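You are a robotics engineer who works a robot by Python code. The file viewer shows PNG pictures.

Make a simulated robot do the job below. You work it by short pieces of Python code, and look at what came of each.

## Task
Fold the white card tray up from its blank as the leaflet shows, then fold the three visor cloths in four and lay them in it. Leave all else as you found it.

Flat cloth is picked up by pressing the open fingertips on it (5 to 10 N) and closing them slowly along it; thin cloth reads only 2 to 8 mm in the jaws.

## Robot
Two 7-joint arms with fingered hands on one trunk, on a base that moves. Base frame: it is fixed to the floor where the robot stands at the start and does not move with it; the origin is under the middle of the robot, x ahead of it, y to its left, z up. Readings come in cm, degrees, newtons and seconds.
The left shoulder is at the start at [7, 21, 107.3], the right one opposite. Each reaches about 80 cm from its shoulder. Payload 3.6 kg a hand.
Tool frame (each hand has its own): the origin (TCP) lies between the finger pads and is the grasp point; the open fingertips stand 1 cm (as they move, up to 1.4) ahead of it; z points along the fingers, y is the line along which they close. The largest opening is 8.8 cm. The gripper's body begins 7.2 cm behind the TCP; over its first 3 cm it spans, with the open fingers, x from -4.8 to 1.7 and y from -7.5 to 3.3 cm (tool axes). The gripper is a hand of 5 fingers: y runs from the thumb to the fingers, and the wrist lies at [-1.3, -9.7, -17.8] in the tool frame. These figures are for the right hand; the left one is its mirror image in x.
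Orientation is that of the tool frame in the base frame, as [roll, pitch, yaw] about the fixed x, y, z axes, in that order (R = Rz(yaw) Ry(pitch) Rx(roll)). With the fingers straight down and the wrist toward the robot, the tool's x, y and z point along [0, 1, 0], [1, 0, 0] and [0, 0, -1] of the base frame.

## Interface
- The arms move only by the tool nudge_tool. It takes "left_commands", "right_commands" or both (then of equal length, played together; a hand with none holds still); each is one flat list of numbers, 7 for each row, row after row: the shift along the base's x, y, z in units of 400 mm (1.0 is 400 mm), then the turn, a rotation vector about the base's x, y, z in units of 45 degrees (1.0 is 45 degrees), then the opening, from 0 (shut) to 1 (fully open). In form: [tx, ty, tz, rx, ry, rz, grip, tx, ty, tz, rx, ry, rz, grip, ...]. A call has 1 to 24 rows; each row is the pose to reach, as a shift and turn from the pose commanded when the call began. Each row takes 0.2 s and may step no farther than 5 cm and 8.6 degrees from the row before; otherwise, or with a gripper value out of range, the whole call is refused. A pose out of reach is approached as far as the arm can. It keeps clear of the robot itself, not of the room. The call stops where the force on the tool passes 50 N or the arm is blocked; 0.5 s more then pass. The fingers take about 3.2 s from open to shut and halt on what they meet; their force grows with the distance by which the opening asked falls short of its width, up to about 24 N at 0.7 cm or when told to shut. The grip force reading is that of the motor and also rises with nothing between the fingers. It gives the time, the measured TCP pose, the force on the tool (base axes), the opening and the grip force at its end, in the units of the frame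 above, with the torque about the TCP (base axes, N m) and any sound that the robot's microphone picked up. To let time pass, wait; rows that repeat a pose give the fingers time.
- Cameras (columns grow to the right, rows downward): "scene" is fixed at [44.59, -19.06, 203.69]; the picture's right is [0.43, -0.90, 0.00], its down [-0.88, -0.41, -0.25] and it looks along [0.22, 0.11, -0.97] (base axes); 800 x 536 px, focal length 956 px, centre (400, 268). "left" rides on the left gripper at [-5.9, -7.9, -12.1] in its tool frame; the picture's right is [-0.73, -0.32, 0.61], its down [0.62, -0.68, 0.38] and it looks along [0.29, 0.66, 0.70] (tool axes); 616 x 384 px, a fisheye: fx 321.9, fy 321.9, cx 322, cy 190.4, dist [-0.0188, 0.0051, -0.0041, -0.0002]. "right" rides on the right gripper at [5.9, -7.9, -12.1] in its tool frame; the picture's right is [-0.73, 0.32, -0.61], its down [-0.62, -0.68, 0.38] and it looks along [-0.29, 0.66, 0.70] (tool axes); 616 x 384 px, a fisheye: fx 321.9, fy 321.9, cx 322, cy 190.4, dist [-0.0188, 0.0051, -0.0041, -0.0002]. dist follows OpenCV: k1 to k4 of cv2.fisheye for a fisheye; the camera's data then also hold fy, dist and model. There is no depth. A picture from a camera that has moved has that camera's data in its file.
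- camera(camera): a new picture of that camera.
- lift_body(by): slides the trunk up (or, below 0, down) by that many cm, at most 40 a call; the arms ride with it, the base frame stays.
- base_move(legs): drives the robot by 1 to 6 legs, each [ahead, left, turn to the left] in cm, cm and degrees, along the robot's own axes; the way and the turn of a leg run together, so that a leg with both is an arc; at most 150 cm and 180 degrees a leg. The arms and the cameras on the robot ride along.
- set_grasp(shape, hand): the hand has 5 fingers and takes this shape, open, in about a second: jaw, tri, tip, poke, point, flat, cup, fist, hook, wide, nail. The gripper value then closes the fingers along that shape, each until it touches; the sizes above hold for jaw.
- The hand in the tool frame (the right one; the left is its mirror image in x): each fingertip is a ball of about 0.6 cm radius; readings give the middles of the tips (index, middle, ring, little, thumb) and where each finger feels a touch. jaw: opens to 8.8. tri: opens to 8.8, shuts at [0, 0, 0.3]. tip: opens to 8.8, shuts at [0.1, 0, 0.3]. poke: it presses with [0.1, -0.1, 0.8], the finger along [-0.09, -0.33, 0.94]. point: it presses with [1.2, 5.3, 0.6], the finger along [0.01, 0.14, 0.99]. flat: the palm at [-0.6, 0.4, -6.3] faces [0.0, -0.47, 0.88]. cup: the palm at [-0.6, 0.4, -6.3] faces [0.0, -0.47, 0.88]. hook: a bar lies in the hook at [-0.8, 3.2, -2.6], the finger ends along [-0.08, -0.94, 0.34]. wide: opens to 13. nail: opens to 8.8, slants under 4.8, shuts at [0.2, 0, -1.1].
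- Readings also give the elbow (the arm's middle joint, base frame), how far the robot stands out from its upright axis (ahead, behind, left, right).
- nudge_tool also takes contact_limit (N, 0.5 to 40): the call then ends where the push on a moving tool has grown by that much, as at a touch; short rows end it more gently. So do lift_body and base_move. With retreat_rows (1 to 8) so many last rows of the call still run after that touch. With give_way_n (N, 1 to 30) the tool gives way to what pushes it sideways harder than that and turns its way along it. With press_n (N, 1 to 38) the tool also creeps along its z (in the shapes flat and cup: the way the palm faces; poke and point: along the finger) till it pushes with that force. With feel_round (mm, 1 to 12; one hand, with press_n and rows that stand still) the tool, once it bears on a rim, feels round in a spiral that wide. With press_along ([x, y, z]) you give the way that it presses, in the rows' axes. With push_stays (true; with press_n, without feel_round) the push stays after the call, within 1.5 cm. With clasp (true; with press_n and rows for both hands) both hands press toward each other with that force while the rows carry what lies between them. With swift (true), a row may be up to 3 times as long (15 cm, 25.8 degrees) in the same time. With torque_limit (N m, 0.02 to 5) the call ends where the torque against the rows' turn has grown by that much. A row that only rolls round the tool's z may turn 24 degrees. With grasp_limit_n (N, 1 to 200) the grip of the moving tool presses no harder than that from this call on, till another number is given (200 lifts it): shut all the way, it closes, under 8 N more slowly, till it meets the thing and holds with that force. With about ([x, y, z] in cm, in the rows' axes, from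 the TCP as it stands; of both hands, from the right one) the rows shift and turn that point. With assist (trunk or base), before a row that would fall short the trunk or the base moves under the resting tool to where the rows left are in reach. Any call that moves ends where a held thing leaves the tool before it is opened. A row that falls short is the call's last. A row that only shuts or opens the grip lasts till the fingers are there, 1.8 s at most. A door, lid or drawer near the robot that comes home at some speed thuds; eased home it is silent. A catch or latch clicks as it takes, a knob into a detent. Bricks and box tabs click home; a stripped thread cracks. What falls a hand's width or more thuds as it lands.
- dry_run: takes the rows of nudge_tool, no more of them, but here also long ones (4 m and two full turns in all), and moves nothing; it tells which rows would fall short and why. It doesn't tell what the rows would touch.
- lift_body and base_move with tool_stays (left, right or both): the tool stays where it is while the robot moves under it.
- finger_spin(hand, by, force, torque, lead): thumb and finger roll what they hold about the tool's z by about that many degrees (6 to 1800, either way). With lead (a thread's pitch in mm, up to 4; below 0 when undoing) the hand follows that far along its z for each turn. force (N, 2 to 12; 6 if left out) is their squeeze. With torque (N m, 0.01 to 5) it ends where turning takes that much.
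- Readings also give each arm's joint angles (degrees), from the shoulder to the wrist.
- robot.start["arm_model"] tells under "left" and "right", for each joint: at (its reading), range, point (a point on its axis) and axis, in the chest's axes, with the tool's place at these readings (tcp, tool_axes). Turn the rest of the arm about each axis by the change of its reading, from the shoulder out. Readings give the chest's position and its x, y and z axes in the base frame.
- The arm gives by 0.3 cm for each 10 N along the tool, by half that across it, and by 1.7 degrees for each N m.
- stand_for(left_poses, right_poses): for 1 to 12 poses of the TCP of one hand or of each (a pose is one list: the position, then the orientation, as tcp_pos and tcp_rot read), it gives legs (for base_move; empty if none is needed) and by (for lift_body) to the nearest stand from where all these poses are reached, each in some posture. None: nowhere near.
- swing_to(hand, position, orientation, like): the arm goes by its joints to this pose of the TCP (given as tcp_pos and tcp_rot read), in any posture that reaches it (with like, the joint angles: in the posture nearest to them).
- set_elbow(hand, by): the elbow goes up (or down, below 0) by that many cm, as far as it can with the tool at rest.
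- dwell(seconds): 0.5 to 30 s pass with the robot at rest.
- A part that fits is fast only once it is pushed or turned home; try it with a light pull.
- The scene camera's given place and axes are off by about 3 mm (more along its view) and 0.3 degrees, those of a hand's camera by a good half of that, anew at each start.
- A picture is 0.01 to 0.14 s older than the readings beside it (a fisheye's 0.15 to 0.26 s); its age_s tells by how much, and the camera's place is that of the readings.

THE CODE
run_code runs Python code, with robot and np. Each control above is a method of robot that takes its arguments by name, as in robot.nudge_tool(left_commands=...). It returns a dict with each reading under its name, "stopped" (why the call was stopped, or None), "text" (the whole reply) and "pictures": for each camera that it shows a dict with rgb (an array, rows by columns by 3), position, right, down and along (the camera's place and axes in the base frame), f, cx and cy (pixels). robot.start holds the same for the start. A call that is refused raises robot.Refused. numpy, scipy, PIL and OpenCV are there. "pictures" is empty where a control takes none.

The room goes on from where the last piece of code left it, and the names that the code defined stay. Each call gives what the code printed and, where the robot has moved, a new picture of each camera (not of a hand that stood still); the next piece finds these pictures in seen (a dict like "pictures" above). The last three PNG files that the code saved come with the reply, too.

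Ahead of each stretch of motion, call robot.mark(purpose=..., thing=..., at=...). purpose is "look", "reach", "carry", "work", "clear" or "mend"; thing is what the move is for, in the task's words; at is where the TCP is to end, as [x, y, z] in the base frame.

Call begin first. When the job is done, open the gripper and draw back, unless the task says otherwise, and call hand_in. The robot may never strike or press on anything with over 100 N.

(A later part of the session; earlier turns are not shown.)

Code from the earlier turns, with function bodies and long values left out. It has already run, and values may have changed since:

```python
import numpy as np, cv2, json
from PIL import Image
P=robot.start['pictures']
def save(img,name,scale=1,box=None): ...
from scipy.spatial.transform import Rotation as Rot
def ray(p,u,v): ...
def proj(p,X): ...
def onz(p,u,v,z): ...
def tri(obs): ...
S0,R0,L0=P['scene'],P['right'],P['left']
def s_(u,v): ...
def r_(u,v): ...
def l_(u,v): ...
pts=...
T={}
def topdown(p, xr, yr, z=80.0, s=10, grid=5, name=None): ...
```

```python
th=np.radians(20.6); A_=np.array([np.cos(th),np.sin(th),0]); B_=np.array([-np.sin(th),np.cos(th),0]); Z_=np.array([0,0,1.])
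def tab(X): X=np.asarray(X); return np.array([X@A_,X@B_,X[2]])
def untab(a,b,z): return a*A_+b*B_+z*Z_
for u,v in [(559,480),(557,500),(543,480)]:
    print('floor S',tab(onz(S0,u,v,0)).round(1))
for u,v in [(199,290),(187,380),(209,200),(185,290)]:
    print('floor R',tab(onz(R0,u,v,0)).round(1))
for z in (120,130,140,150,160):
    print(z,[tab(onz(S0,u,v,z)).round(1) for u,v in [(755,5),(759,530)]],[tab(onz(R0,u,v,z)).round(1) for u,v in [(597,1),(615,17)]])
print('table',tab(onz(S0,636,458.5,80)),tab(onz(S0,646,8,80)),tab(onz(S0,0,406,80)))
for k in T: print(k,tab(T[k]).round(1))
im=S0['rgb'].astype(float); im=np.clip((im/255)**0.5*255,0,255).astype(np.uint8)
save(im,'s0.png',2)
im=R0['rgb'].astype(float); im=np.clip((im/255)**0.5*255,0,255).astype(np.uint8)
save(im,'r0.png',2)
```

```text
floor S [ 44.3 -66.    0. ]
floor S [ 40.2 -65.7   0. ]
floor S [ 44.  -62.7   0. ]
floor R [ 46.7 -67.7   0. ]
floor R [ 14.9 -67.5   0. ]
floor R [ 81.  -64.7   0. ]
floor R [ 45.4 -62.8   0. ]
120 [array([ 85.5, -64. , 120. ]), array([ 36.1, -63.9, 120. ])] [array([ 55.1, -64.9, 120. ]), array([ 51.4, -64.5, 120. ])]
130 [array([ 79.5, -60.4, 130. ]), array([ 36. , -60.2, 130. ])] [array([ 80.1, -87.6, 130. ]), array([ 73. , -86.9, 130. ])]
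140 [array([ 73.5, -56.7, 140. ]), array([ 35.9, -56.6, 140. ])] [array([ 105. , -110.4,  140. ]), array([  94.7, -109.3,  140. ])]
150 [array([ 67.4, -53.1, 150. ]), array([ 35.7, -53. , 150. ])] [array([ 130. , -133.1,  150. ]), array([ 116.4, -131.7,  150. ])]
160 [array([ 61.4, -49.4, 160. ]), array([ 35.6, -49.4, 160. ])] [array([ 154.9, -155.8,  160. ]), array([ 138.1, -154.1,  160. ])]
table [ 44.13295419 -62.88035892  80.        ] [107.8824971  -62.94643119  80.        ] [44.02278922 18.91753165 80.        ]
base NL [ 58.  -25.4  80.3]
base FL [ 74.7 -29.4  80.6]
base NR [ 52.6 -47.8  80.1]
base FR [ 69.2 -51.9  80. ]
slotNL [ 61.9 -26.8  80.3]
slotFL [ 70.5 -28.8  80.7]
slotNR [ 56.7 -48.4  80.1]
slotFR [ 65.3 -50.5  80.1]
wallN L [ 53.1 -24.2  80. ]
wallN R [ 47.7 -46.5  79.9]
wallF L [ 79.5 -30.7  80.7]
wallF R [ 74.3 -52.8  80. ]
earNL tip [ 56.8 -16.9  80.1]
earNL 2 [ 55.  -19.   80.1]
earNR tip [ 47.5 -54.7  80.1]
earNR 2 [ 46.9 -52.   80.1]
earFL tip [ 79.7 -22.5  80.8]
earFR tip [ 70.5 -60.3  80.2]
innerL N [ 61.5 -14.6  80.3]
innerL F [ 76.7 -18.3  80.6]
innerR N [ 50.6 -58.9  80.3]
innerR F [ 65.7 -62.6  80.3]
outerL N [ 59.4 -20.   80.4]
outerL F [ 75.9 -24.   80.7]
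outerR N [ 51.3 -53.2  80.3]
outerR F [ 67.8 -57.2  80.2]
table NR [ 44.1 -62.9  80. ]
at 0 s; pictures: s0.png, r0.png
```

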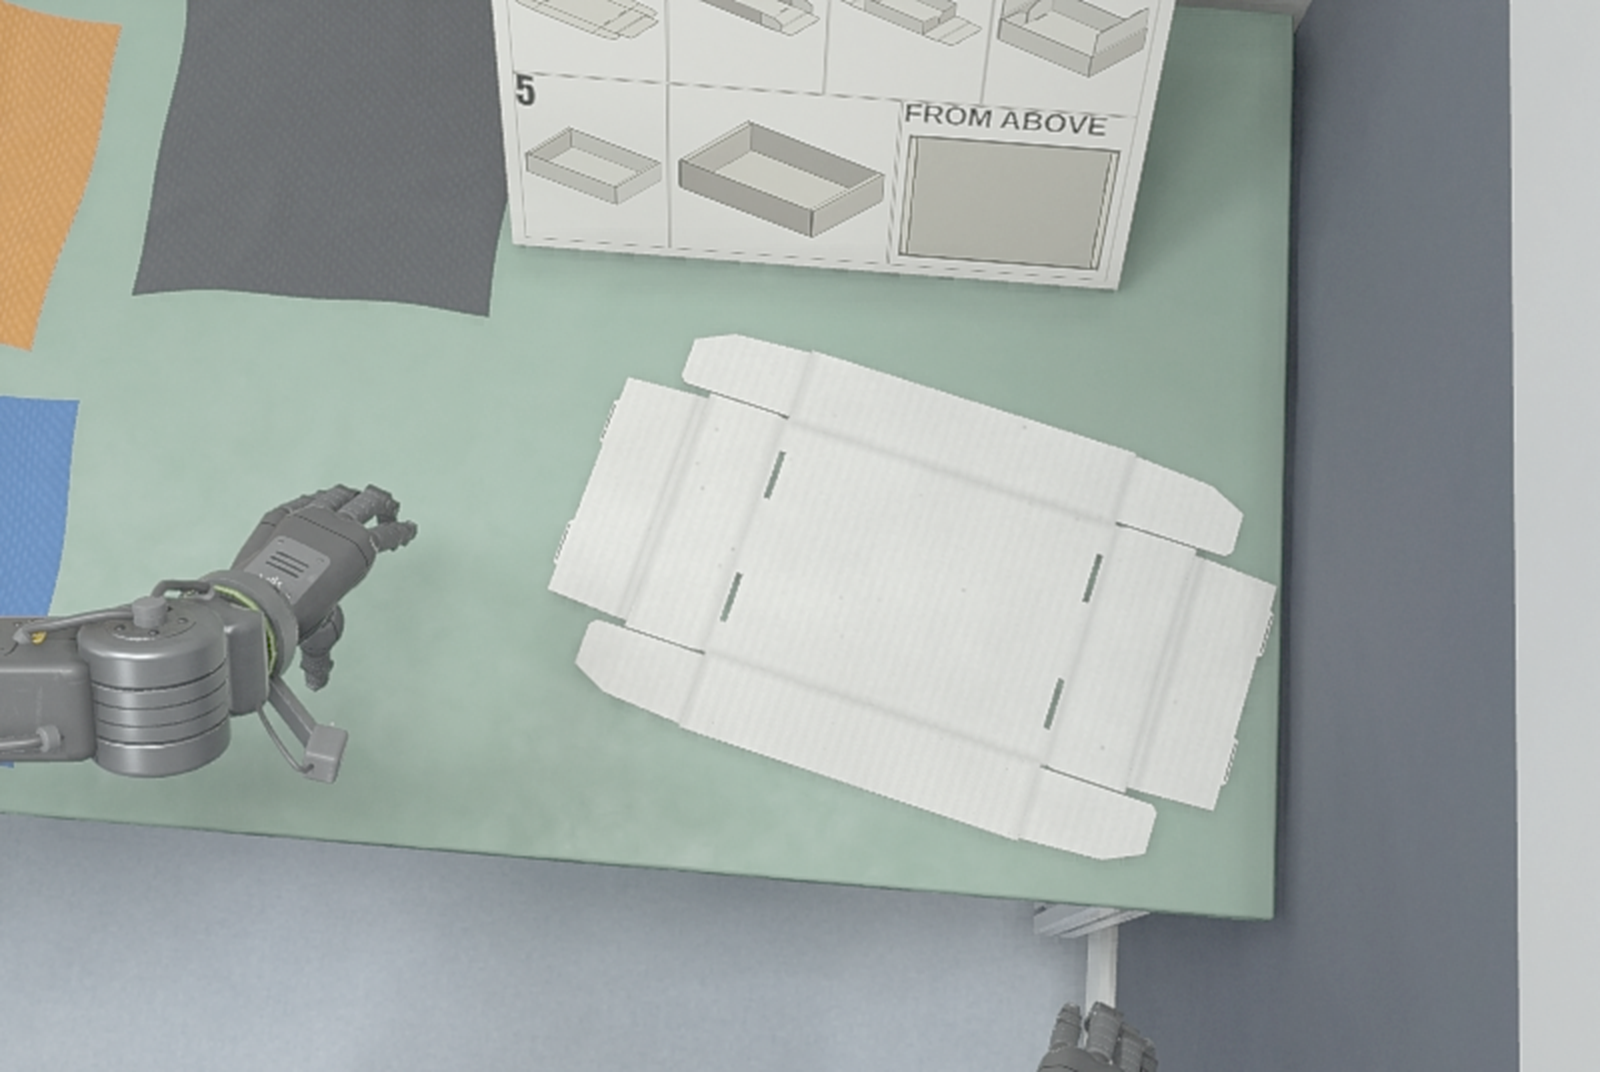

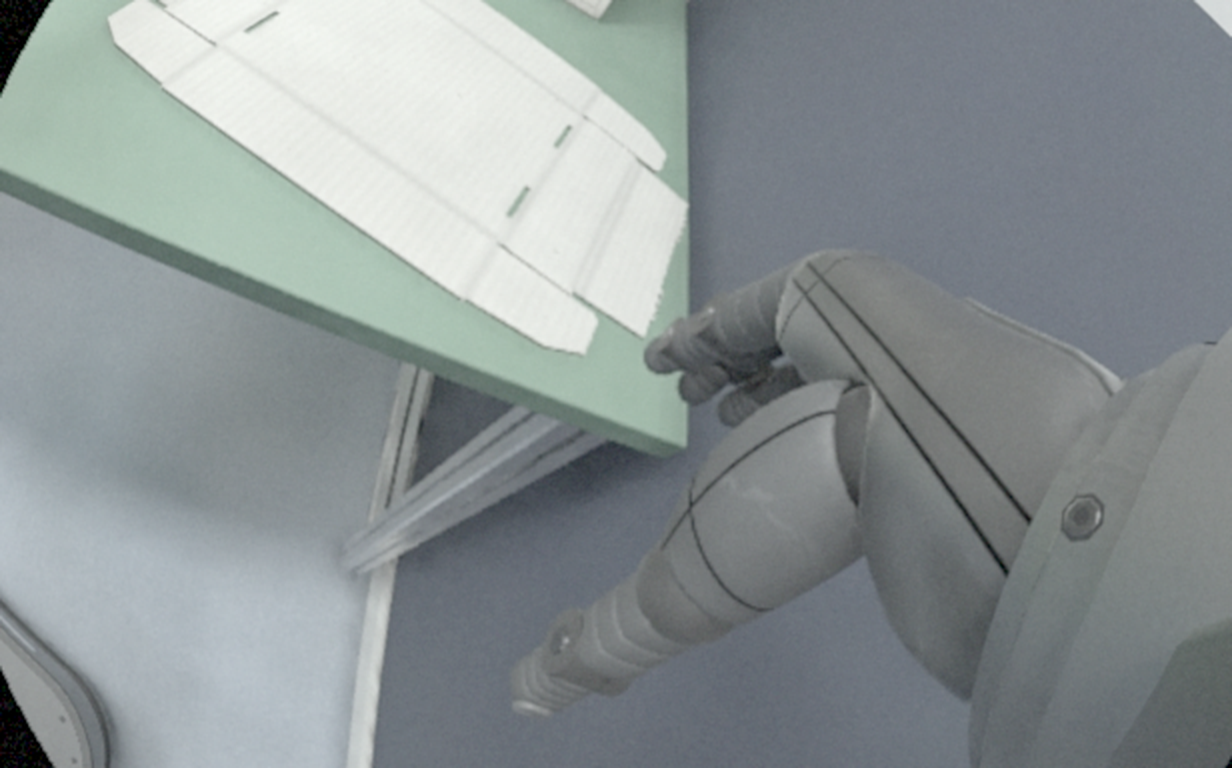

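```python
from scipy.optimize import least_squares
from scipy.spatial.transform import Slerp
AM=robot.start['arm_model']
RT=np.stack([A_,B_,Z_],1)   # table frame -> base frame
def Rz(d): return Rot.from_euler('z',d,degrees=True).as_matrix()
def Rx(d): return Rot.from_euler('x',d,degrees=True).as_matrix()
def Ry(d): return Rot.from_euler('y',d,degrees=True).as_matrix()
RD=np.array([[0,1,0],[1,0,0],[0,0,-1.]]).T
def ori(yaw=0,tilt=0,roll=0):
    # table frame. yaw: fingers' side turned left; tilt>0: z leans to the fingers' side (thumb lower); roll about tool y
    return Rz(yaw)@RD@Rx(-tilt)@Ry(roll)
def fk(h,q):
    m=AM[h]; R=np.eye(3); t=np.zeros(3); pts=[]
    for i in range(7):
        p=np.array(m['point'][i]); ax=np.array(m['axis'][i]); ax=ax/np.linalg.norm(ax)
        pts.append(R@p+t)
        Ri=Rot.from_rotvec(ax*np.radians(q[i]-m['at'][i])).as_matrix()
        t=R@(p-Ri@p)+t; R=R@Ri
    return R@np.array(m['tcp'])+t, R@np.array(m['tool_axes']).T, pts
def ik(h,p,R,q0,w=0.002):
    lo=np.array(AM[h]['range'])[:,0]+2; hi=np.array(AM[h]['range'])[:,1]-2
    q0=np.clip(q0,lo+.1,hi-.1)
    def f(q):
        pp,RR,_=fk(h,q); return np.r_[pp-p,Rot.from_matrix(RR@R.T).as_rotvec()*30,w*(q-q0)]
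    s=least_squares(f,q0,bounds=(lo,hi)); r=f(s.x)
    return s.x,np.linalg.norm(r[:6])
def margins(h,p,R):
    # best joint margin over the elbow circle (chest frame pose)
    best=None; lo=np.array(AM[h]['range'])[:,0]; hi=np.array(AM[h]['range'])[:,1]
    rng=np.random.default_rng(0)
    for k in range(8):
        q0=lo+(hi-lo)*rng.uniform(.15,.85,7)
        q,e=ik(h,p,R,q0)
        if e<0.1:
            m=np.minimum(q-lo,hi-q).min()
            if best is None or m>best[0]: best=(round(m),q.round(0),fk(h,q)[2][3].round(0))
    return best
print(ori(0,20)[:,2], ori(0,20)@np.array([0,-5,0]))
def wrist_bend(h,p,R):
    # bend of the wrist for elbow swivels
    s=1 if h=='left' else -1
    S=np.array([6.74,21.03*s,0]); W=p+R@np.array([1.3*s,-9.7,-17.8]); d=np.linalg.norm(W-S)
    if d>59.5: return 'far %.0f'%d
    l1,l2=30.8,29.3; x=(d*d+l1*l1-l2*l2)/(2*d); r=np.sqrt(l1*l1-x*x); e=(W-S)/d
    out=np.cross(Z_,e)*s; out/=np.linalg.norm(out); up=np.cross(e,out)*s
    ax=R@np.array([0,0.605,0.796]); o=[]
    for sw in(-45,-20,0,20,45):
        E=S+e*x+r*(np.cos(np.radians(sw))*out+np.sin(np.radians(sw))*up); f=(W-E)/l2
        o.append(int(np.degrees(np.arccos(f@ax))))
    return int(d),o
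for H in(107,120,130):
  for ra in (12,18):
    print('H',H,'robot a',ra)
    for nm,h,p,R in [('far scoop','left',(72,-5,81),ori(0,-20)),('near scoop','left',(48,-5,81),ori(0,20)),('hold','right',(60,-18,81),ori(60,0)),('endL','left',(60,10,81),ori(-90,20)),('endL2','left',(60,-3,84),ori(-90,0)),('endR','right',(60,-33,81),ori(90,20)),('endR2','right',(60,-21,84),ori(90,0))]:
        pc=np.array(p)-np.array([ra,-8,H]); print('  ',nm,wrist_bend(h,pc,R))
im=R0['rgb'].astype(float); im=np.clip((im/255)**0.6*255,0,255).astype(np.uint8)
save(im,'r0.png',8,(240,140,400,370))
```

```text
[ 0.34202014  0.         -0.93969262] [-4.6984631   0.         -1.71010072]
H 107 robot a 12
   far scoop (53, [89, 81, 72, 63, 51])
   near scoop (25, [106, 110, 108, 103, 91])
   hold (38, [78, 60, 45, 29, 11])
   endL (46, [87, 71, 61, 54, 53])
   endL2 (43, [87, 70, 56, 44, 34])
   endR (48, [94, 80, 71, 65, 63])
   endR2 (42, [92, 74, 61, 49, 40])
H 107 robot a 18
   far scoop (47, [98, 87, 75, 63, 48])
   near scoop (22, [118, 124, 121, 113, 98])
   hold (32, [81, 61, 45, 28, 7])
   endL (40, [87, 69, 56, 48, 46])
   endL2 (37, [88, 68, 52, 37, 25])
   endR (43, [95, 78, 67, 59, 57])
   endR2 (36, [93, 73, 57, 43, 32])
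H 120 robot a 12
   far scoop (56, [71, 65, 59, 52, 43])
   near scoop (33, [86, 95, 98, 97, 91])
   hold (43, [62, 46, 33, 19, 2])
   endL (51, [81, 68, 60, 54, 53])
   endL2 (46, [75, 59, 46, 35, 27])
   endR (53, [89, 78, 70, 65, 64])
   endR2 (46, [80, 64, 52, 40, 32])
H 120 robot a 18
   far scoop (50, [80, 71, 62, 52, 39])
   near scoop (31, [99, 107, 109, 107, 97])
   hold (38, [62, 46, 32, 19, 8])
   endL (46, [81, 65, 54, 46, 45])
   endL2 (41, [75, 57, 42, 27, 15])
   endR (48, [90, 75, 65, 58, 55])
   endR2 (40, [81, 62, 47, 33, 22])
H 130 robot a 12
   far scoop far 60
   near scoop (41, [74, 84, 88, 89, 85])
   hold (48, [49, 35, 23, 12, 5])
   endL (56, [78, 70, 65, 62, 61])
   endL2 (51, [64, 51, 41, 32, 27])
   endR (58, [85, 80, 77, 75, 74])
   endR2 (51, [70, 57, 47, 38, 32])
H 130 robot a 18
   far scoop (55, [62, 56, 50, 43, 33])
   near scoop (40, [87, 95, 99, 98, 91])
   hold (44, [48, 34, 22, 10, 10])
   endL (52, [76, 64, 56, 51, 50])
   endL2 (46, [63, 48, 35, 23, 15])
   endR (54, [85, 75, 68, 63, 61])
   endR2 (46, [70, 54, 41, 29, 21])
at 0 s; pictures: r0.png
```

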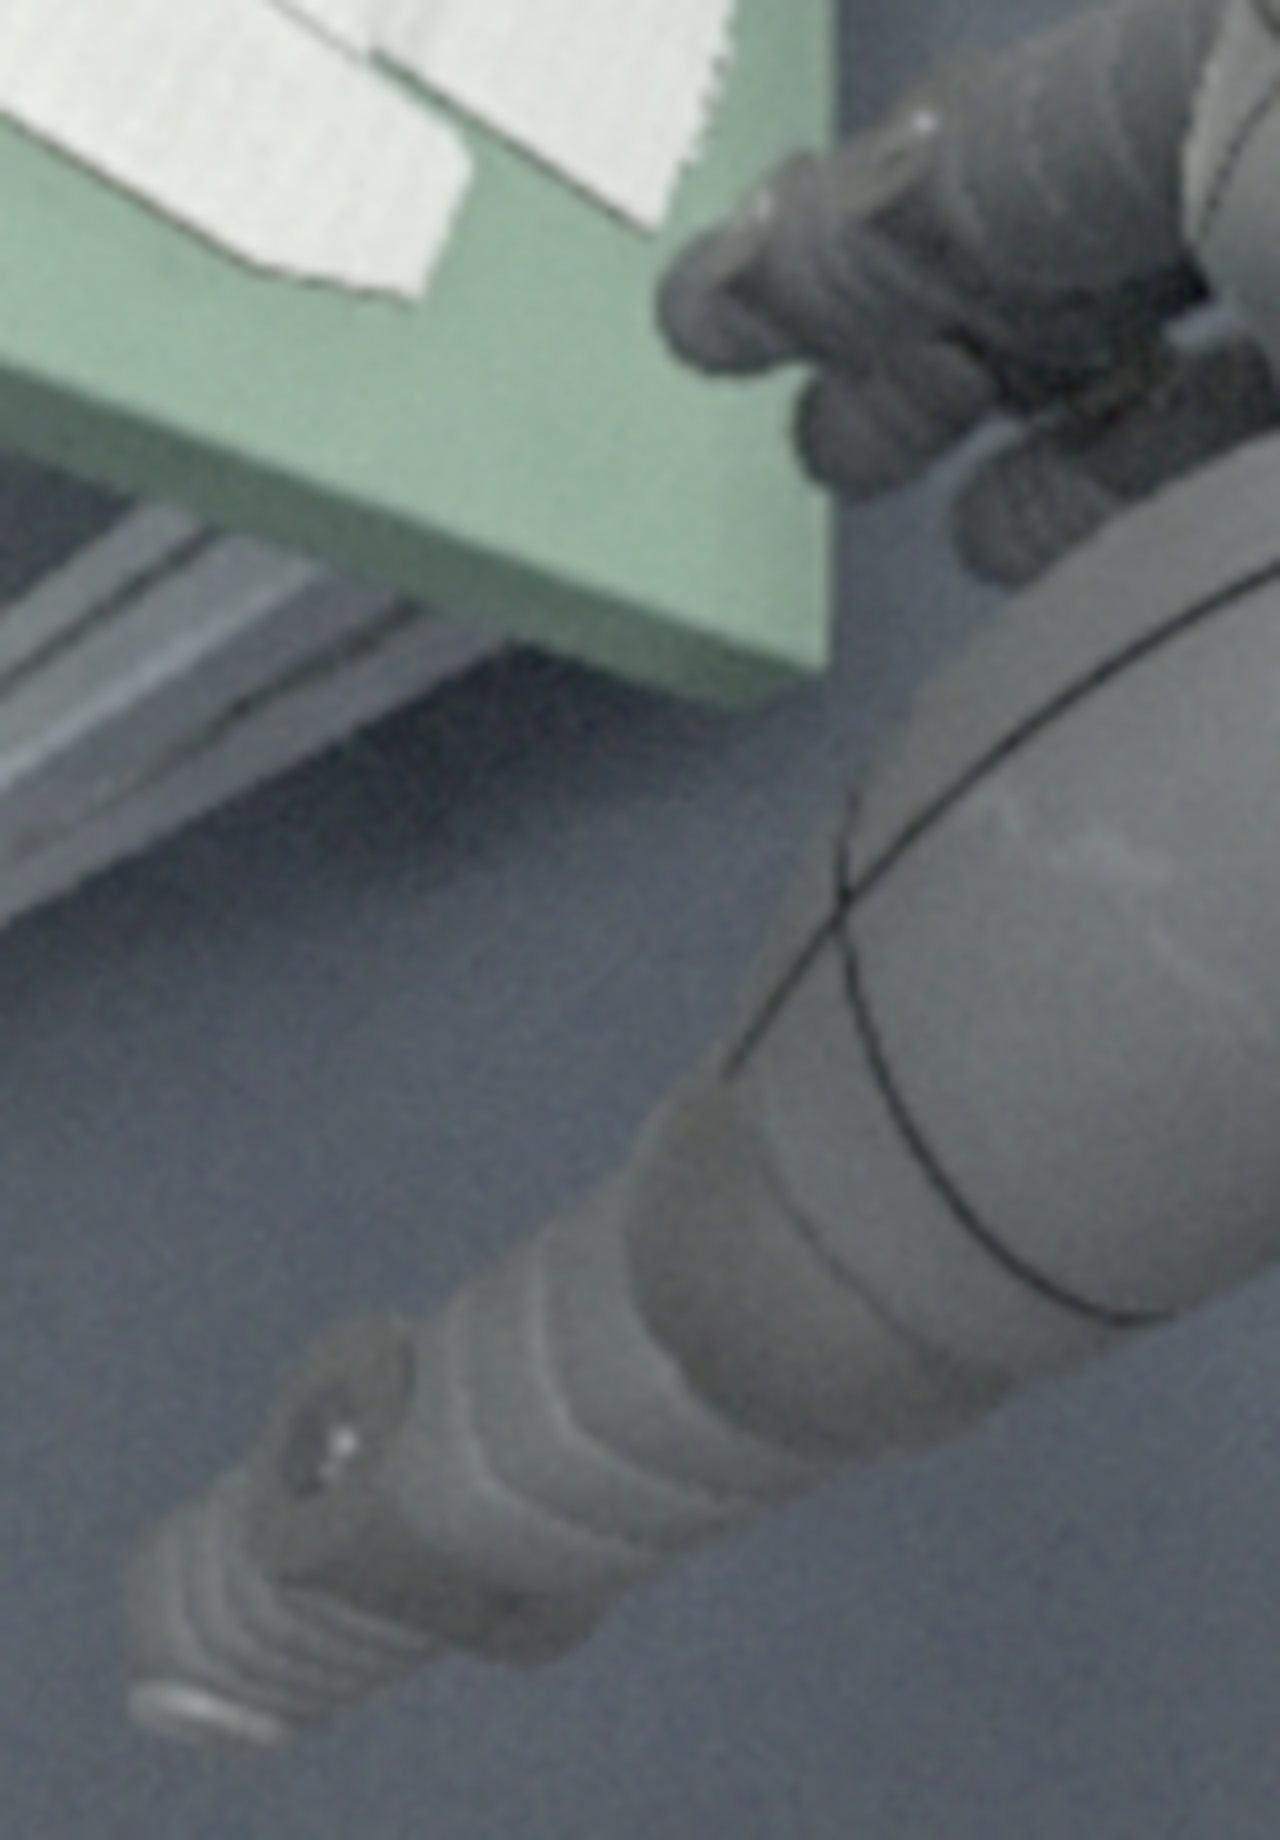

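```python
def wrist_bend(h,p,R,sws=(-80,-60,-40,-20,0,20,40,60)):
    s=1 if h=='left' else -1
    S=np.array([6.74,21.03*s,0]); W=p+R@np.array([1.3*s,-9.7,-17.8]); d=np.linalg.norm(W-S)
    if d>59.5: return 'far %.0f'%d
    l1,l2=30.8,29.3; x=(d*d+l1*l1-l2*l2)/(2*d); r=np.sqrt(l1*l1-x*x); e=(W-S)/d
    out=np.cross(Z_,e)*s; out/=np.linalg.norm(out); up=np.cross(e,out)*s
    ax=R@np.array([0,0.605,0.796]); o=[]
    for sw in sws:
        E=S+e*x+r*(np.cos(np.radians(sw))*out+np.sin(np.radians(sw))*up); f=(W-E)/l2
        o.append(int(np.degrees(np.arccos(f@ax))))
    return int(d),o
for H in(112,122,130):
  for ra in (6,13):
    print('H',H,'robot a',ra)
    for nm,h,p,R in [('far scoop','left',(71,-4,80),ori(0,-8)),('far scoop-20','left',(71,-4,80),ori(-20,-8)),('near scoop','left',(48,-4,80),ori(0,8)),('near scoop-20','left',(48,-4,80),ori(-20,8)),('hold','right',(60,-18,81),ori(50,0)),('endL','left',(60,9,80),ori(-90,8)),('endR','right',(60,-33,80),ori(90,8)),('drag0','right',(64,-32,81),ori(36,0))]:
        pc=np.array(p)-np.array([ra,-8,H]); print('  ',nm,wrist_bend(h,pc,R))
# base size from the right camera
for z in (10,20,30): print(z,[onz(R0,u,v,z).round(0)[:2] for u,v in [(0,300),(40,340),(53,365),(54,383)]])
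```

```text
H 112 robot a 6
   far scoop (55, [72, 71, 68, 63, 57, 49, 41, 33])
   far scoop-20 (55, [70, 68, 63, 57, 50, 42, 34, 27])
   near scoop (32, [84, 89, 91, 89, 85, 78, 69, 59])
   near scoop-20 (31, [76, 75, 73, 70, 66, 60, 55, 51])
   hold (44, [85, 76, 65, 53, 40, 26, 12, 7])
   endL (51, [102, 92, 82, 72, 62, 56, 52, 53])
   endR (53, [106, 98, 89, 80, 71, 65, 62, 63])
   drag0 (47, [83, 75, 64, 53, 40, 28, 16, 13])
H 112 robot a 13
   far scoop (48, [84, 83, 79, 72, 63, 53, 42, 30])
   far scoop-20 (48, [81, 78, 72, 64, 54, 43, 31, 19])
   near scoop (27, [89, 96, 100, 100, 96, 89, 80, 70])
   near scoop-20 (26, [77, 79, 80, 79, 77, 73, 69, 65])
   hold (37, [90, 80, 68, 55, 41, 26, 12, 7])
   endL (45, [107, 95, 81, 68, 56, 46, 40, 42])
   endR (47, [113, 101, 89, 76, 65, 56, 51, 52])
   drag0 (40, [89, 80, 68, 54, 40, 25, 10, 5])
H 122 robot a 6
   far scoop (58, [53, 53, 51, 48, 44, 39, 34, 30])
   far scoop-20 (58, [51, 49, 47, 43, 38, 34, 29, 25])
   near scoop (38, [66, 71, 75, 77, 76, 73, 68, 61])
   near scoop-20 (37, [55, 56, 57, 57, 57, 56, 55, 54])
   hold (48, [70, 62, 52, 42, 30, 18, 6, 8])
   endL (55, [90, 83, 75, 68, 61, 56, 54, 55])
   endR (57, [94, 88, 82, 76, 71, 67, 65, 65])
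   drag0 (50, [68, 61, 52, 42, 31, 20, 12, 12])
H 122 robot a 13
   far scoop (52, [67, 67, 64, 59, 52, 44, 35, 25])
   far scoop-20 (52, [64, 62, 57, 51, 43, 34, 25, 15])
   near scoop (34, [70, 78, 84, 87, 87, 84, 78, 71])
   near scoop-20 (33, [55, 59, 63, 66, 68, 69, 69, 68])
   hold (42, [73, 64, 54, 43, 31, 19, 10, 13])
   endL (49, [96, 86, 74, 63, 52, 44, 40, 41])
   endR (51, [102, 93, 82, 72, 62, 54, 50, 51])
   drag0 (44, [74, 65, 54, 43, 30, 17, 4, 9])
H 130 robot a 6
   far scoop far 62
   far scoop-20 far 62
   near scoop (43, [52, 58, 63, 66, 68, 67, 63, 59])
   near scoop-20 (43, [40, 42, 44, 47, 49, 51, 52, 52])
   hold (52, [56, 50, 42, 32, 23, 13, 5, 11])
   endL far 60
   endR far 61
   drag0 (54, [55, 49, 42, 34, 25, 18, 14, 16])
H 130 robot a 13
   far scoop (56, [51, 51, 49, 46, 41, 36, 29, 22])
   far scoop-20 (56, [48, 46, 43, 38, 32, 26, 19, 12])
   near scoop (40, [58, 66, 72, 77, 78, 77, 74, 68])
   near scoop-20 (39, [41, 46, 51, 56, 61, 64, 65, 66])
   hold (46, [59, 52, 42, 32, 22, 12, 7, 15])
   endL (54, [85, 77, 69, 60, 52, 46, 44, 45])
   endR (55, [91, 84, 77, 69, 62, 57, 55, 55])
   drag0 (49, [61, 53, 44, 33, 22, 11, 1, 12])
10 [array([22.,  3.]), array([ 22., -13.]), array([ 18., -19.]), array([ 14., -22.])]
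20 [array([24.,  0.]), array([ 24., -14.]), array([ 20., -20.]), array([ 16., -22.])]
30 [array([26., -3.]), array([ 25., -16.]), array([ 22., -21.]), array([ 19., -23.])]
at 0 s; pictures: none, as the robot has not moved
```

```python
last=dict(robot.start); GR={'left':1.0,'right':1.0}
def pose(h,r=None):
    r=r or last
    return tab(np.array(r[h+'_tcp_pos'])), RT.T@Rot.from_euler('xyz',r[h+'_tcp_rot'],degrees=True).as_matrix()
def tips(h,r=None):
    r=r or last; p,R=pose(h,r); return np.array(r[h+'_fingertips'])@R.T+p
def ytr(R):
    y=R[:,1]; yaw=np.degrees(np.arctan2(y[1],y[0])); M=RD.T@Rz(-yaw)@R; e=Rot.from_matrix(M).as_euler('XYZ',degrees=True); return np.array([yaw,-e[0],e[1]]).round(1)
def show(r=None,hs=('left','right')):
    r=r or last
    print('t',r['time'],'stopped',r.get('stopped'),'| robot',r.get('robot x, y, heading'),'chest z',r['chest position'][2])
    known=set(robot.start.keys())
    for k in r:
        if k not in known: print('  *',k,r[k])
    for h in hs:
        p,R=pose(h,r)
        print(' ',h,p.round(2),ytr(R),'F',tab(np.array(r[h+'_ft_force'])).round(1),'w',r[h+'_grip_width'],'gf',r[h+'_finger_force'],'elb',tab(np.array(r[h+'_elbow'])).round(0),'q',np.round(r[h+'_joint angles']).astype(int).tolist())
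def upd(r,quiet=False,hs=('left','right')):
    global last
    last=r
    if not quiet: show(r,hs)
    return r
def mark(purpose,thing,at): robot.mark(purpose=purpose,thing=thing,at=[round(float(x),1) for x in untab(*at)])
def dense(p0,R0,g0,wps,smooth=0.0):
    # wps: (pos,R,grip[,cm per row]) ; returns functions over a row-time axis
    Ps=[np.array(p0,float)];Rs=[R0];Gs=[g0];ts=[0.]
    for w in wps:
        p=Ps[-1] if w[0] is None else np.array(w[0],float); R=Rs[-1] if w[1] is None else w[1]; g=Gs[-1] if w[2] is None else w[2]
        v=w[3] if len(w)>3 else 3.6
        ang=np.degrees(Rot.from_matrix(R@Rs[-1].T).magnitude())
        dt=max(np.linalg.norm(p-Ps[-1])/v,ang/7.4,1e-3) if v>0 else -v
        Ps.append(p);Rs.append(R);Gs.append(g);ts.append(ts[-1]+dt)
    return np.array(ts),np.array(Ps),Rot.from_matrix(np.array(Rs)),np.array(Gs)
def sample(D,n,smooth):
    ts,Ps,Rs,Gs=D; out=[]; sl=Slerp(ts,Rs); Tt=ts[-1]
    for i in range(1,n+1):
        t=min(Tt*i/n,Tt); hw=min(smooth*Tt/n,t,Tt-t)
        tt=np.clip(np.linspace(t-hw,t+hw,9),0,Tt)
        p=np.array([np.interp(tt,ts,Ps[:,k]).mean() for k in range(3)])
        out.append((p,sl(t).as_matrix(),float(np.interp(t,ts,Gs))))
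    return out
def build(left=None,right=None,n=None,smooth=1.0,start=None):
    D={};S={}
    for h,w in(('left',left),('right',right)):
        if w is not None:
            S[h]=start[h] if start and h in start else pose(h); D[h]=dense(*S[h],GR[h],w)
    N=n or int(np.ceil(max(d[0][-1] for d in D.values())-1e-6))
    return {h:sample(D[h],max(N,1),smooth) for h in D},S
def torows(seq,p0,R0):
    o=[]
    for p,R,g in seq:
        o+=list(RT@(p-p0)/40)+list(RT@Rot.from_matrix(R@R0.T).as_rotvec()/np.radians(45))+[float(np.clip(g,0,1))]
    return [float(x) for x in o]
CMD={}
def play(seqs,S,quiet=False,**kw):
    N=len(next(iter(seqs.values()))); k=int(np.ceil(N/24)); m=int(np.ceil(N/k)); S=dict(S)
    for i in range(0,N,m):
        a={h+'_commands':torows(seqs[h][i:i+m],*S[h]) for h in seqs}
        r=robot.nudge_tool(**a,**kw); upd(r,True)
        for h in seqs:
            e=seqs[h][min(i+m,N)-1]; S[h]=(e[0],e[1]); GR[h]=e[2]; CMD[h]=S[h]
        if r['stopped']:
            for h in seqs: CMD[h]=pose(h)
            break
    if not quiet: show(r,tuple(seqs))
    return r
def move(left=None,right=None,n=None,smooth=1.0,start=None,quiet=False,**kw):
    seqs,S=build(left,right,n,smooth,start); return play(seqs,S,quiet,**kw)
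def dry(left=None,right=None,n=None,smooth=1.0):
    seqs,S=build(left,right,n,smooth); N=len(next(iter(seqs.values())))
    if N>24: seqs,S=build(left,right,24,smooth)
    r=robot.dry_run(**{h+'_commands':torows(seqs[h],*S[h]) for h in seqs}); print(N,'rows:',r['text'][:700]); return r
mark('reach','card tray blank',(56,-41,96))
g=untab(10,-8,0)
r=upd(robot.base_move(legs=[[float(g[0]+0.05),float(g[1]),20.8]]))
r=upd(robot.lift_body(by=15,tool_stays='both'))
print(r['text'])
```

```text
t 2.1 stopped None | robot [12.3, -1.62, 20.5] chest z 107.27
  left [66.03  8.21 95.6 ] [-0.1 -0.1  0.1] F [-0.1 -0.1 -0.2] w 8.77 gf 0.0 elb [ 41.  34. 116.] q [113, 44, -107, 110, 70, -69, 72]
  right [ 57.31 -38.86  96.49] [-0.1 -0.1  0. ] F [-0.4 -0.3 -0.5] w 8.77 gf 0.0 elb [ 23. -49. 128.] q [-6, 133, -3, 125, 91, -30, 51]
t 4.8 stopped None | robot [12.3, -1.62, 20.5] chest z 122.07
  left [66.06  8.21 95.47] [-0.1 -0.1  0.1] F [-0.1  0.  -0.1] w 8.77 gf 0.1 elb [ 43.  33. 124.] q [97, 42, -115, 109, 48, -60, 85]
  right [ 57.41 -38.91  96.36] [-0.1 -0.2  0. ] F [-0.3 -0.4 -0.3] w 8.77 gf 0.0 elb [ 29. -54. 132.] q [-36, 117, 8, 124, 44, -34, 81]
time: 4.8
left_tcp_pos: [58.95, 30.93, 95.47]
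left_tcp_rot: [-179.9, -0.1, 110.5]
left_ft_force: [-0.1, 0.0, -0.1]
left_ft_torque: [0.01, -0.02, -0.01]
left_grip_width: 8.77
left_finger_force: 0.1
left_shape: jaw
left_fingertips: [[-0.51, 4.91, 0.17], [0.94, 5.04, 0.31], [2.38, 4.98, 0.01], [3.61, 4.78, -1.61], [0.02, -5.03, 0.11]]
left_joint angles: [96.8, 41.6, -114.7, 109.2, 48.3, -59.8, 84.6]
left_elbow: [28.3, 46.3, 123.8]
right_tcp_pos: [67.43, -16.22, 96.36]
right_tcp_rot: [-179.8, 0.0, 110.5]
right_ft_force: [-0.1, -0.5, -0.3]
right_ft_torque: [0.09, -0.03, 0.05]
right_grip_width: 8.77
right_finger_force: 0.0
right_shape: jaw
right_fingertips: [[0.52, 4.85, 0.19], [-0.83, 5.04, 0.35], [-2.33, 5.02, 0.04], [-3.59, 4.78, -1.71], [0.02, -5.04, 0.09]]
right_joint angles: [-36.3, 117.2, 8.0, 124.2, 43.7, -34.0, 81.0]
right_elbow: [46.0, -40.5, 131.9]
trunk travel left (down, up): [-75.9, 18.1]
robot x, y, heading: [12.3, -1.62, 20.5]
stands out: [61.0, 27.0, 47.0, 56.0]
chest position: [12.76, -1.63, 122.07]
chest axes: [[0.9366, 0.3505, -0.0027], [-0.3505, 0.9366, 0.0006], [0.0027, 0.0003, 1.0]]
at 5 s; pictures: scene, right, left
```

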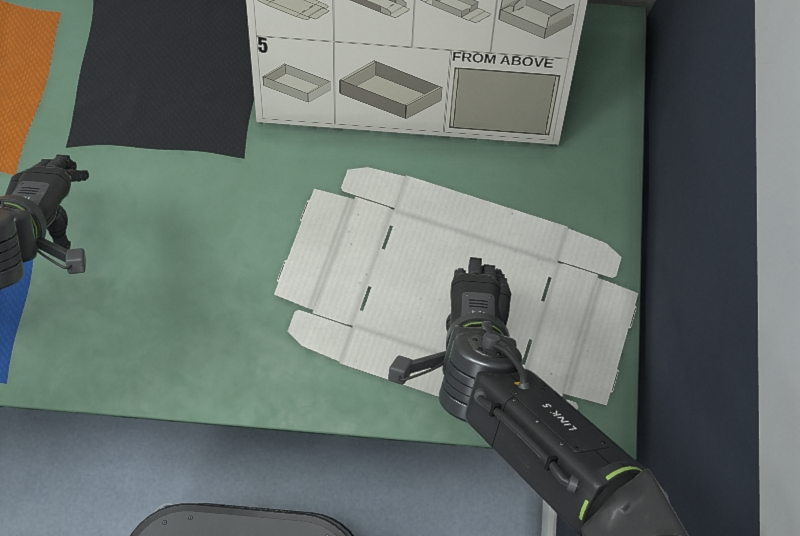

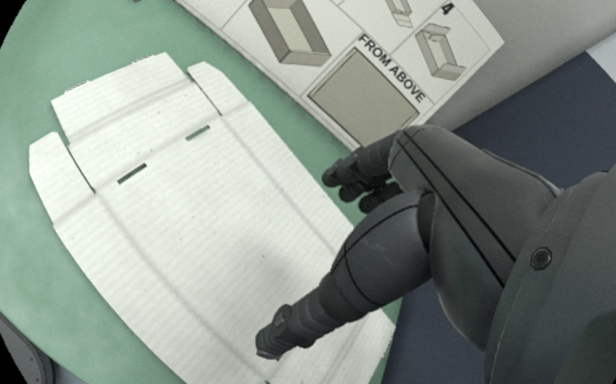

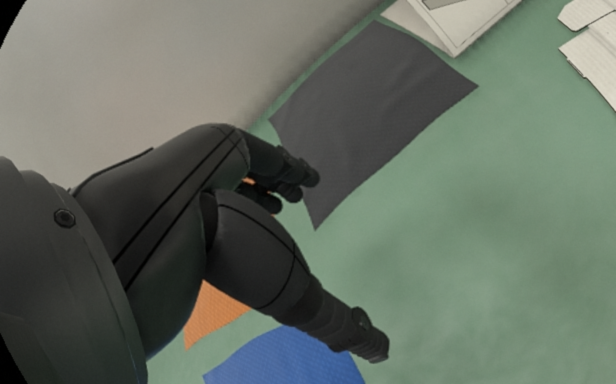

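```python
def box_from(pts):
    c=np.mean([pts[k] for k in('NL','FL','NR','FR')],0); u=(pts['NL']+pts['FL']-pts['NR']-pts['FR']); w=(pts['FL']+pts['FR']-pts['NL']-pts['NR'])
    yaw=np.degrees(np.arctan2(-u[0]+w[1],u[1]+w[0])); return c,yaw,np.linalg.norm(u[:2])/2,np.linalg.norm(w[:2])/2
bp={k:tab(onz(*T_,80.15)) for k,T_ in {'NL':s_(370,706),'FL':s_(538,236),'NR':s_(1042,931),'FR':s_(1192,447)}.items()}
print(box_from(bp))
BC,BY=box_from(bp)[:2]; BC[2]=80.0
def bx(w,u,z): return BC+Rz(BY)@np.array([w,u,z])     # w: away from the robot, u: to the left, z: over the table
def unbx(p): return (np.asarray(p)-BC)@Rz(BY)
for k,o in pts.items(): print(k,unbx(tab(onz(*o[0],80.15))).round(2)[:2],end='; ')
print()
mark('reach','card tray blank',bx(-0.8,-4,1.6))
upd(robot.base_move(legs=[[0,4.5,0]]))
upd(robot.set_grasp(shape='nail',hand='left'),True); print(last['left_fingertips'],last['left_grip_width'])
dry(right=[(bx(-0.8,-4,5),ori(40),0.6),(bx(-0.8,-4,1.7),None,None,1.5)],left=[((66,8,93),ori(-14,0),0.45)])
```

```text
(array([ 63.67760504, -38.55543509,  80.15      ]), np.float64(-13.999432633398039), np.float64(23.07244127825425), np.float64(17.1061238467785))
base NL [-8.56 11.54]; base FL [ 8.54 11.54]; base NR [ -8.55 -11.52]; base FR [  8.56 -11.55]; slotNL [-4.44 11.13]; slotFL [ 4.43 11.13]; slotNR [ -4.4  -11.15]; slotFR [  4.48 -11.16]; wallN L [-13.62  11.54]; wallN R [-13.6  -11.52]; wallF L [13.69 11.55]; wallF R [ 13.7  -11.37]; earNL tip [-11.86  19.42]; earNL 2 [-13.05  17.02]; earNR tip [-11.77 -19.5 ]; earNR 2 [-13.07 -17.04]; earFL tip [11.85 19.47]; earFR tip [ 11.89 -19.42]; innerL N [-7.8  22.83]; innerL F [ 7.8  22.84]; innerR N [ -7.76 -22.88]; innerR F [  7.83 -22.84]; outerL N [-8.52 17.07]; outerL F [ 8.47 17.19]; outerR N [ -8.44 -17.19]; outerR F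 [  8.52 -17.11]; table NR [-13.1 -28.3]; 
t 6.6 stopped None | robot [10.54, 2.71, 20.2] chest z 122.06
  left [66.1  12.51 95.57] [-0.1 -0.1  0.1] F [0.1 0.2 0. ] w 8.77 gf 0.0 elb [ 43.  38. 124.] q [97, 42, -115, 109, 48, -60, 85]
  right [ 57.38 -34.55  96.39] [-0.1 -0.1  0.1] F [-0.9  0.2  0.1] w 8.77 gf 0.2 elb [ 29. -50. 132.] q [-36, 117, 8, 124, 44, -34, 81]
[[-0.09, 4.86, 0.22], [0.68, -0.19, -3.81], [2.06, -0.62, -4.22], [3.15, -0.81, -4.66], [0.02, -5.03, 0.11]] 8.8
8 rows: right hand would fall short: row 6, 7, 8 (row 6: joint 1 at its end (1 is at the shoulder); short by 1.2 cm and 3.0 degrees; another posture of the arm reaches the last pose; with assist the robot looks for a place from which the rows are in reach)
left fingertips at the last pose, as now bent (base frame): [[63.7, 31.2, 92.9], [58.5, 31.4, 96.8], [58.0, 32.7, 97.3], [57.7, 33.7, 97.6], [53.9, 30.1, 92.9]]
right fingertips at the last pose, as now bent (base frame): [[74.7, -13.2, 81.6], [76.0, -13.8, 81.5], [77.2, -14.5, 81.8], [78.2, -15.3, 83.4], [70.3, -22.1, 81.7]]
at 7 s; pictures: scene, right, left
```

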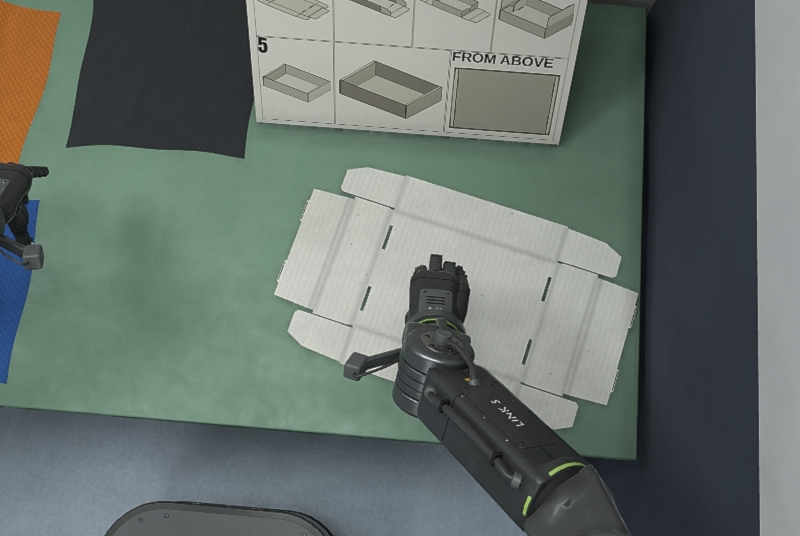

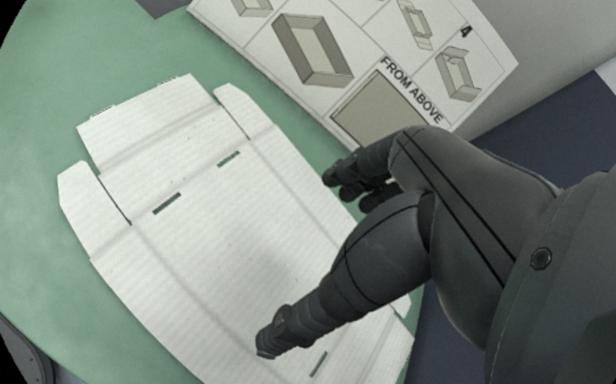

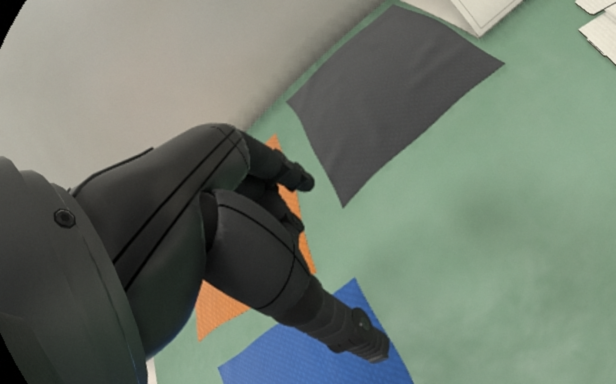

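```python
def chest(r=None):
    r=r or last; return tab(np.array(r['chest position'])), RT.T@np.array(r['chest axes']).T
def fkw(h,q):
    c,C=chest(); p,R,pts_=fk(h,q); return c+C@p, C@R, [c+C@x for x in pts_]
def ikw(h,p,R,q0,w=0.002):
    c,C=chest(); return ik(h,C.T@(np.array(p)-c),C.T@R,np.array(q0,float),w)
q0=np.array(last['right_joint angles']); print(fkw('right',q0)[0],pose('right')[0])
tp=bx(-0.8,-4,11); tR=ori(40)
for g in ([100,45,-110,90,40,-40,60],[110,45,-120,90,40,-40,60],[80,45,-90,90,40,-40,60]):
    q1,e=ikw('right',tp,tR,g); print('target',q1.round(0),round(e,3))
    for s in np.linspace(0,1,9):
        p,R,pp=fkw('right',q0+(q1-q0)*s); print('   ',p.round(0),ytr(R),'elb',pp[3].round(0),'wr',pp[5].round(0))
```

```text
[ 57.16143876 -34.43519222  96.54309907] [ 57.38694955 -34.45413213  96.43      ]
target [ 73.  76. -94.  86. 115. -40. -46.] 0.004
    [ 57. -34.  97.] [-0.1 -0.   0. ] elb [ 29. -50. 132.] wr [ 47. -36. 114.]
    [ 56. -42.  97.] [-4.1 -1.2 -4.4] elb [ 25. -51. 131.] wr [ 47. -41. 115.]
    [ 55. -47.  97.] [-5.7 -3.5 -5.6] elb [ 22. -52. 130.] wr [ 46. -46. 115.]
    [ 54. -49.  95.] [-4.3 -6.1 -4.2] elb [ 20. -53. 127.] wr [ 46. -49. 114.]
    [ 53. -50.  93.] [ 0.5 -7.8 -1.2] elb [ 20. -53. 124.] wr [ 46. -51. 112.]
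    [ 54. -49.  91.] [ 8.2 -7.9  2. ] elb [ 20. -53. 121.] wr [ 47. -52. 110.]
    [ 56. -47.  90.] [17.9 -6.1  4.1] elb [ 22. -53. 119.] wr [ 49. -51. 108.]
    [ 59. -44.  90.] [28.8 -3.1  3.6] elb [ 25. -52. 119.] wr [ 52. -50. 108.]
    [ 62. -42.  91.] [40. -0. -0.] elb [ 28. -52. 119.] wr [ 55. -49. 109.]
target [  80.   75. -102.   86.  117.  -38.  -47.] 0.004
    [ 57. -34.  97.] [-0.1 -0.   0. ] elb [ 29. -50. 132.] wr [ 47. -36. 114.]
    [ 56. -42.  97.] [-4.4 -1.4 -4.3] elb [ 25. -51. 131.] wr [ 47. -41. 115.]
    [ 55. -47.  96.] [-6.2 -3.9 -5. ] elb [ 22. -52. 130.] wr [ 46. -46. 115.]
    [ 53. -49.  95.] [-4.7 -6.5 -3.2] elb [ 20. -53. 127.] wr [ 46. -49. 113.]
    [ 53. -50.  92.] [ 0.4 -8.1  0.2] elb [ 19. -53. 124.] wr [ 46. -51. 111.]
    [ 54. -48.  90.] [ 8.4 -7.9  3.5] elb [ 20. -53. 121.] wr [ 47. -52. 109.]
    [ 56. -46.  89.] [18.2 -5.9  5.3] elb [ 22. -53. 120.] wr [ 49. -51. 108.]
    [ 59. -44.  90.] [29.  -2.8  4.4] elb [ 25. -52. 119.] wr [ 52. -50. 108.]
    [ 62. -42.  91.] [40. -0. -0.] elb [ 28. -52. 120.] wr [ 55. -49. 109.]
target [ 58.  75. -75.  86. 109. -44. -44.] 0.003
    [ 57. -34.  97.] [-0.1 -0.   0. ] elb [ 29. -50. 132.] wr [ 47. -36. 114.]
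    [ 57. -41.  97.] [-3.4 -0.7 -4.7] elb [ 25. -51. 131.] wr [ 47. -41. 115.]
    [ 56. -46.  97.] [-4.7 -2.7 -6.5] elb [ 23. -52. 129.] wr [ 47. -45. 115.]
    [ 55. -49.  96.] [-3.3 -5.2 -6. ] elb [ 21. -53. 127.] wr [ 47. -48. 114.]
    [ 54. -50.  94.] [ 1.  -7.2 -3.8] elb [ 20. -53. 124.] wr [ 47. -50. 113.]
    [ 55. -49.  92.] [ 8.2 -7.8 -0.9] elb [ 21. -53. 122.] wr [ 48. -51. 111.]
    [ 56. -48.  91.] [17.6 -6.5  1.5] elb [ 22. -53. 119.] wr [ 50. -51. 110.]
    [ 59. -45.  90.] [28.4 -3.6  2.1] elb [ 24. -52. 118.] wr [ 52. -51. 109.]
    [ 62. -42.  91.] [40. -0. -0.] elb [ 27. -52. 117.] wr [ 55. -49. 109.]
at 7 s; pictures: none, as the robot has not moved
```

```python
def eul(R): return [float(x) for x in Rot.from_matrix(RT@R).as_euler('xyz',degrees=True)]
def swing(h,p,R,like=None):
    kw={'like':[float(x) for x in like]} if like is not None else {}
    return upd(robot.swing_to(hand=h,position=[float(x) for x in untab(*p)],orientation=eul(R),**kw),hs=(h,))
swing('right',bx(-0.8,-4,9),ori(40),[73,76,-94,86,115,-40,-46])
if not last['stopped']:
    move(right=[(bx(-0.8,-4,2.0),ori(40),0.6,1.2)],left=[((68,9,93),ori(-14,0),0.42)])
    print(last['left_fingertips'],last['right_fingertips']); print(tips('right').round(2))
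```

```text
t 11.2 stopped None | robot [10.54, 2.71, 20.2] chest z 121.81
  right [ 61.96 -42.25  88.97] [39.9 -0.   0.2] F [-0.1 -0.7 -0.4] w 8.77 gf 0.2 elb [ 28. -51. 118.] q [69, 75, -91, 85, 115, -38, -47]
t 13.9 stopped None | robot [10.53, 2.71, 20.2] chest z 122.02
  * left joints allow a turn about the tool's z of [20.0, -100.0]
  * right joints allow a turn about the tool's z of [10.0, -50.0]
  left [67.92  9.07 93.02] [-13.8   0.    0.1] F [0.  0.3 0.2] w 3.78 gf 0.1 elb [ 44.  36. 123.] q [94, 36, -116, 101, 50, -48, 73]
  right [ 61.89 -42.27  82.03] [40.   0.2 -0.3] F [ 0.  -0.8  0.4] w 5.27 gf 0.1 elb [ 30. -50. 115.] q [58, 69, -89, 76, 122, -32, -58]
[[-0.15, 2.39, -1.03], [0.78, -0.32, -3.99], [2.08, -0.61, -4.63], [3.11, -0.74, -5.22], [-0.01, -2.45, -1.18]] [[0.48, 3.29, 0.28], [-0.9, 3.13, 0.3], [-2.3, 3.37, -0.03], [-3.56, 3.45, -1.05], [0.01, -3.3, 0.24]]
[[ 64.1  -39.78  81.76]
 [ 64.86 -40.94  81.75]
 [ 65.95 -41.86  82.08]
 [ 66.81 -42.77  83.11]
 [ 59.35 -44.38  81.78]]
at 14 s; pictures: scene, right, left
```

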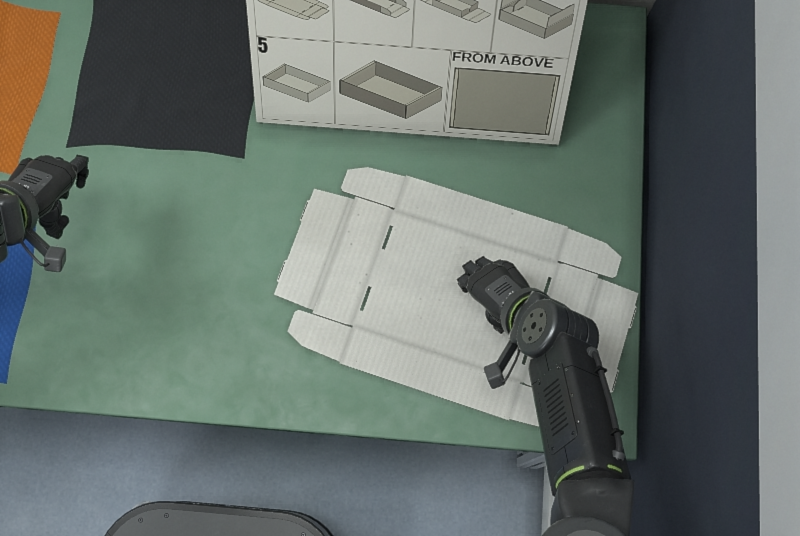

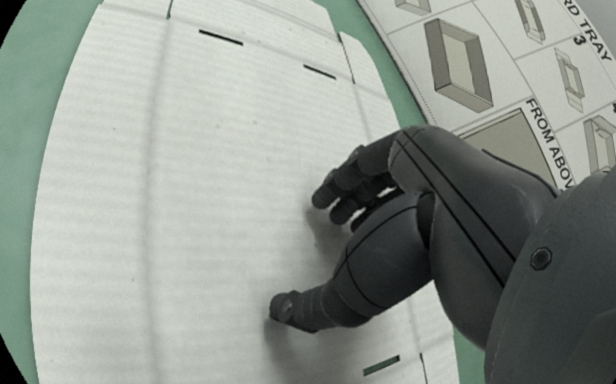

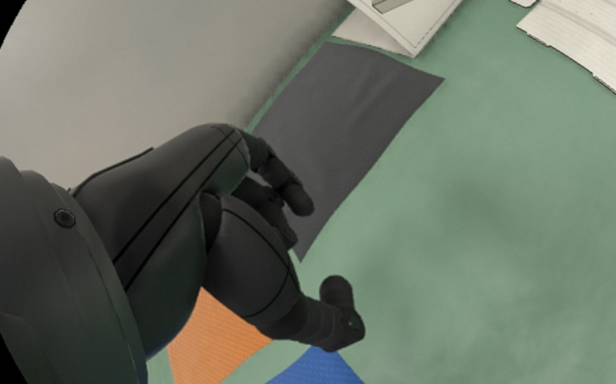

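```python
p,R=pose('right'); tgt=p+np.array([-3.0,25.5,0])
dry(right=[(tgt-[0,0,0.9],R,None,2.2)])
mark('reach','card tray blank',p-[0,0,0.9])
move(right=[(p,R,None,-4)],press_n=7,push_stays=True)
print(tips('right').round(2))
```

```text
12 rows: every row is in reach
right fingertips at the last pose, as now bent (base frame): [[62.2, 8.2, 80.8], [63.4, 7.4, 80.8], [64.7, 6.8, 81.1], [65.8, 6.3, 82.1], [59.4, 2.2, 80.8]]
t 15.2 stopped None | robot [10.54, 2.71, 20.2] chest z 122.04
  * left_mean force [-0.02, 0.21, 0.0]
  * right_mean force [0.08, -0.67, 1.67]
  * right_still pressing with 7
  * right_touch [[0.83, 3.45, 1.02], [-0.6, 3.11, 1.0], None, None, [0.2, -3.69, 1.03]]
  * right joints allow a turn about the tool's z of [10.0, -50.0]
  right [ 61.87 -42.24  81.28] [39.9  0.2 -0.3] F [ 0.  -1.4  6.2] w 5.33 gf 0.1 elb [ 30. -50. 114.] q [57, 68, -88, 75, 122, -32, -60]
[[ 63.97 -39.85  81.  ]
 [ 64.85 -40.92  81.  ]
 [ 65.83 -41.94  81.31]
 [ 66.8  -42.76  82.36]
 [ 59.34 -44.35  81.03]]
at 15 s; pictures: scene, right
```

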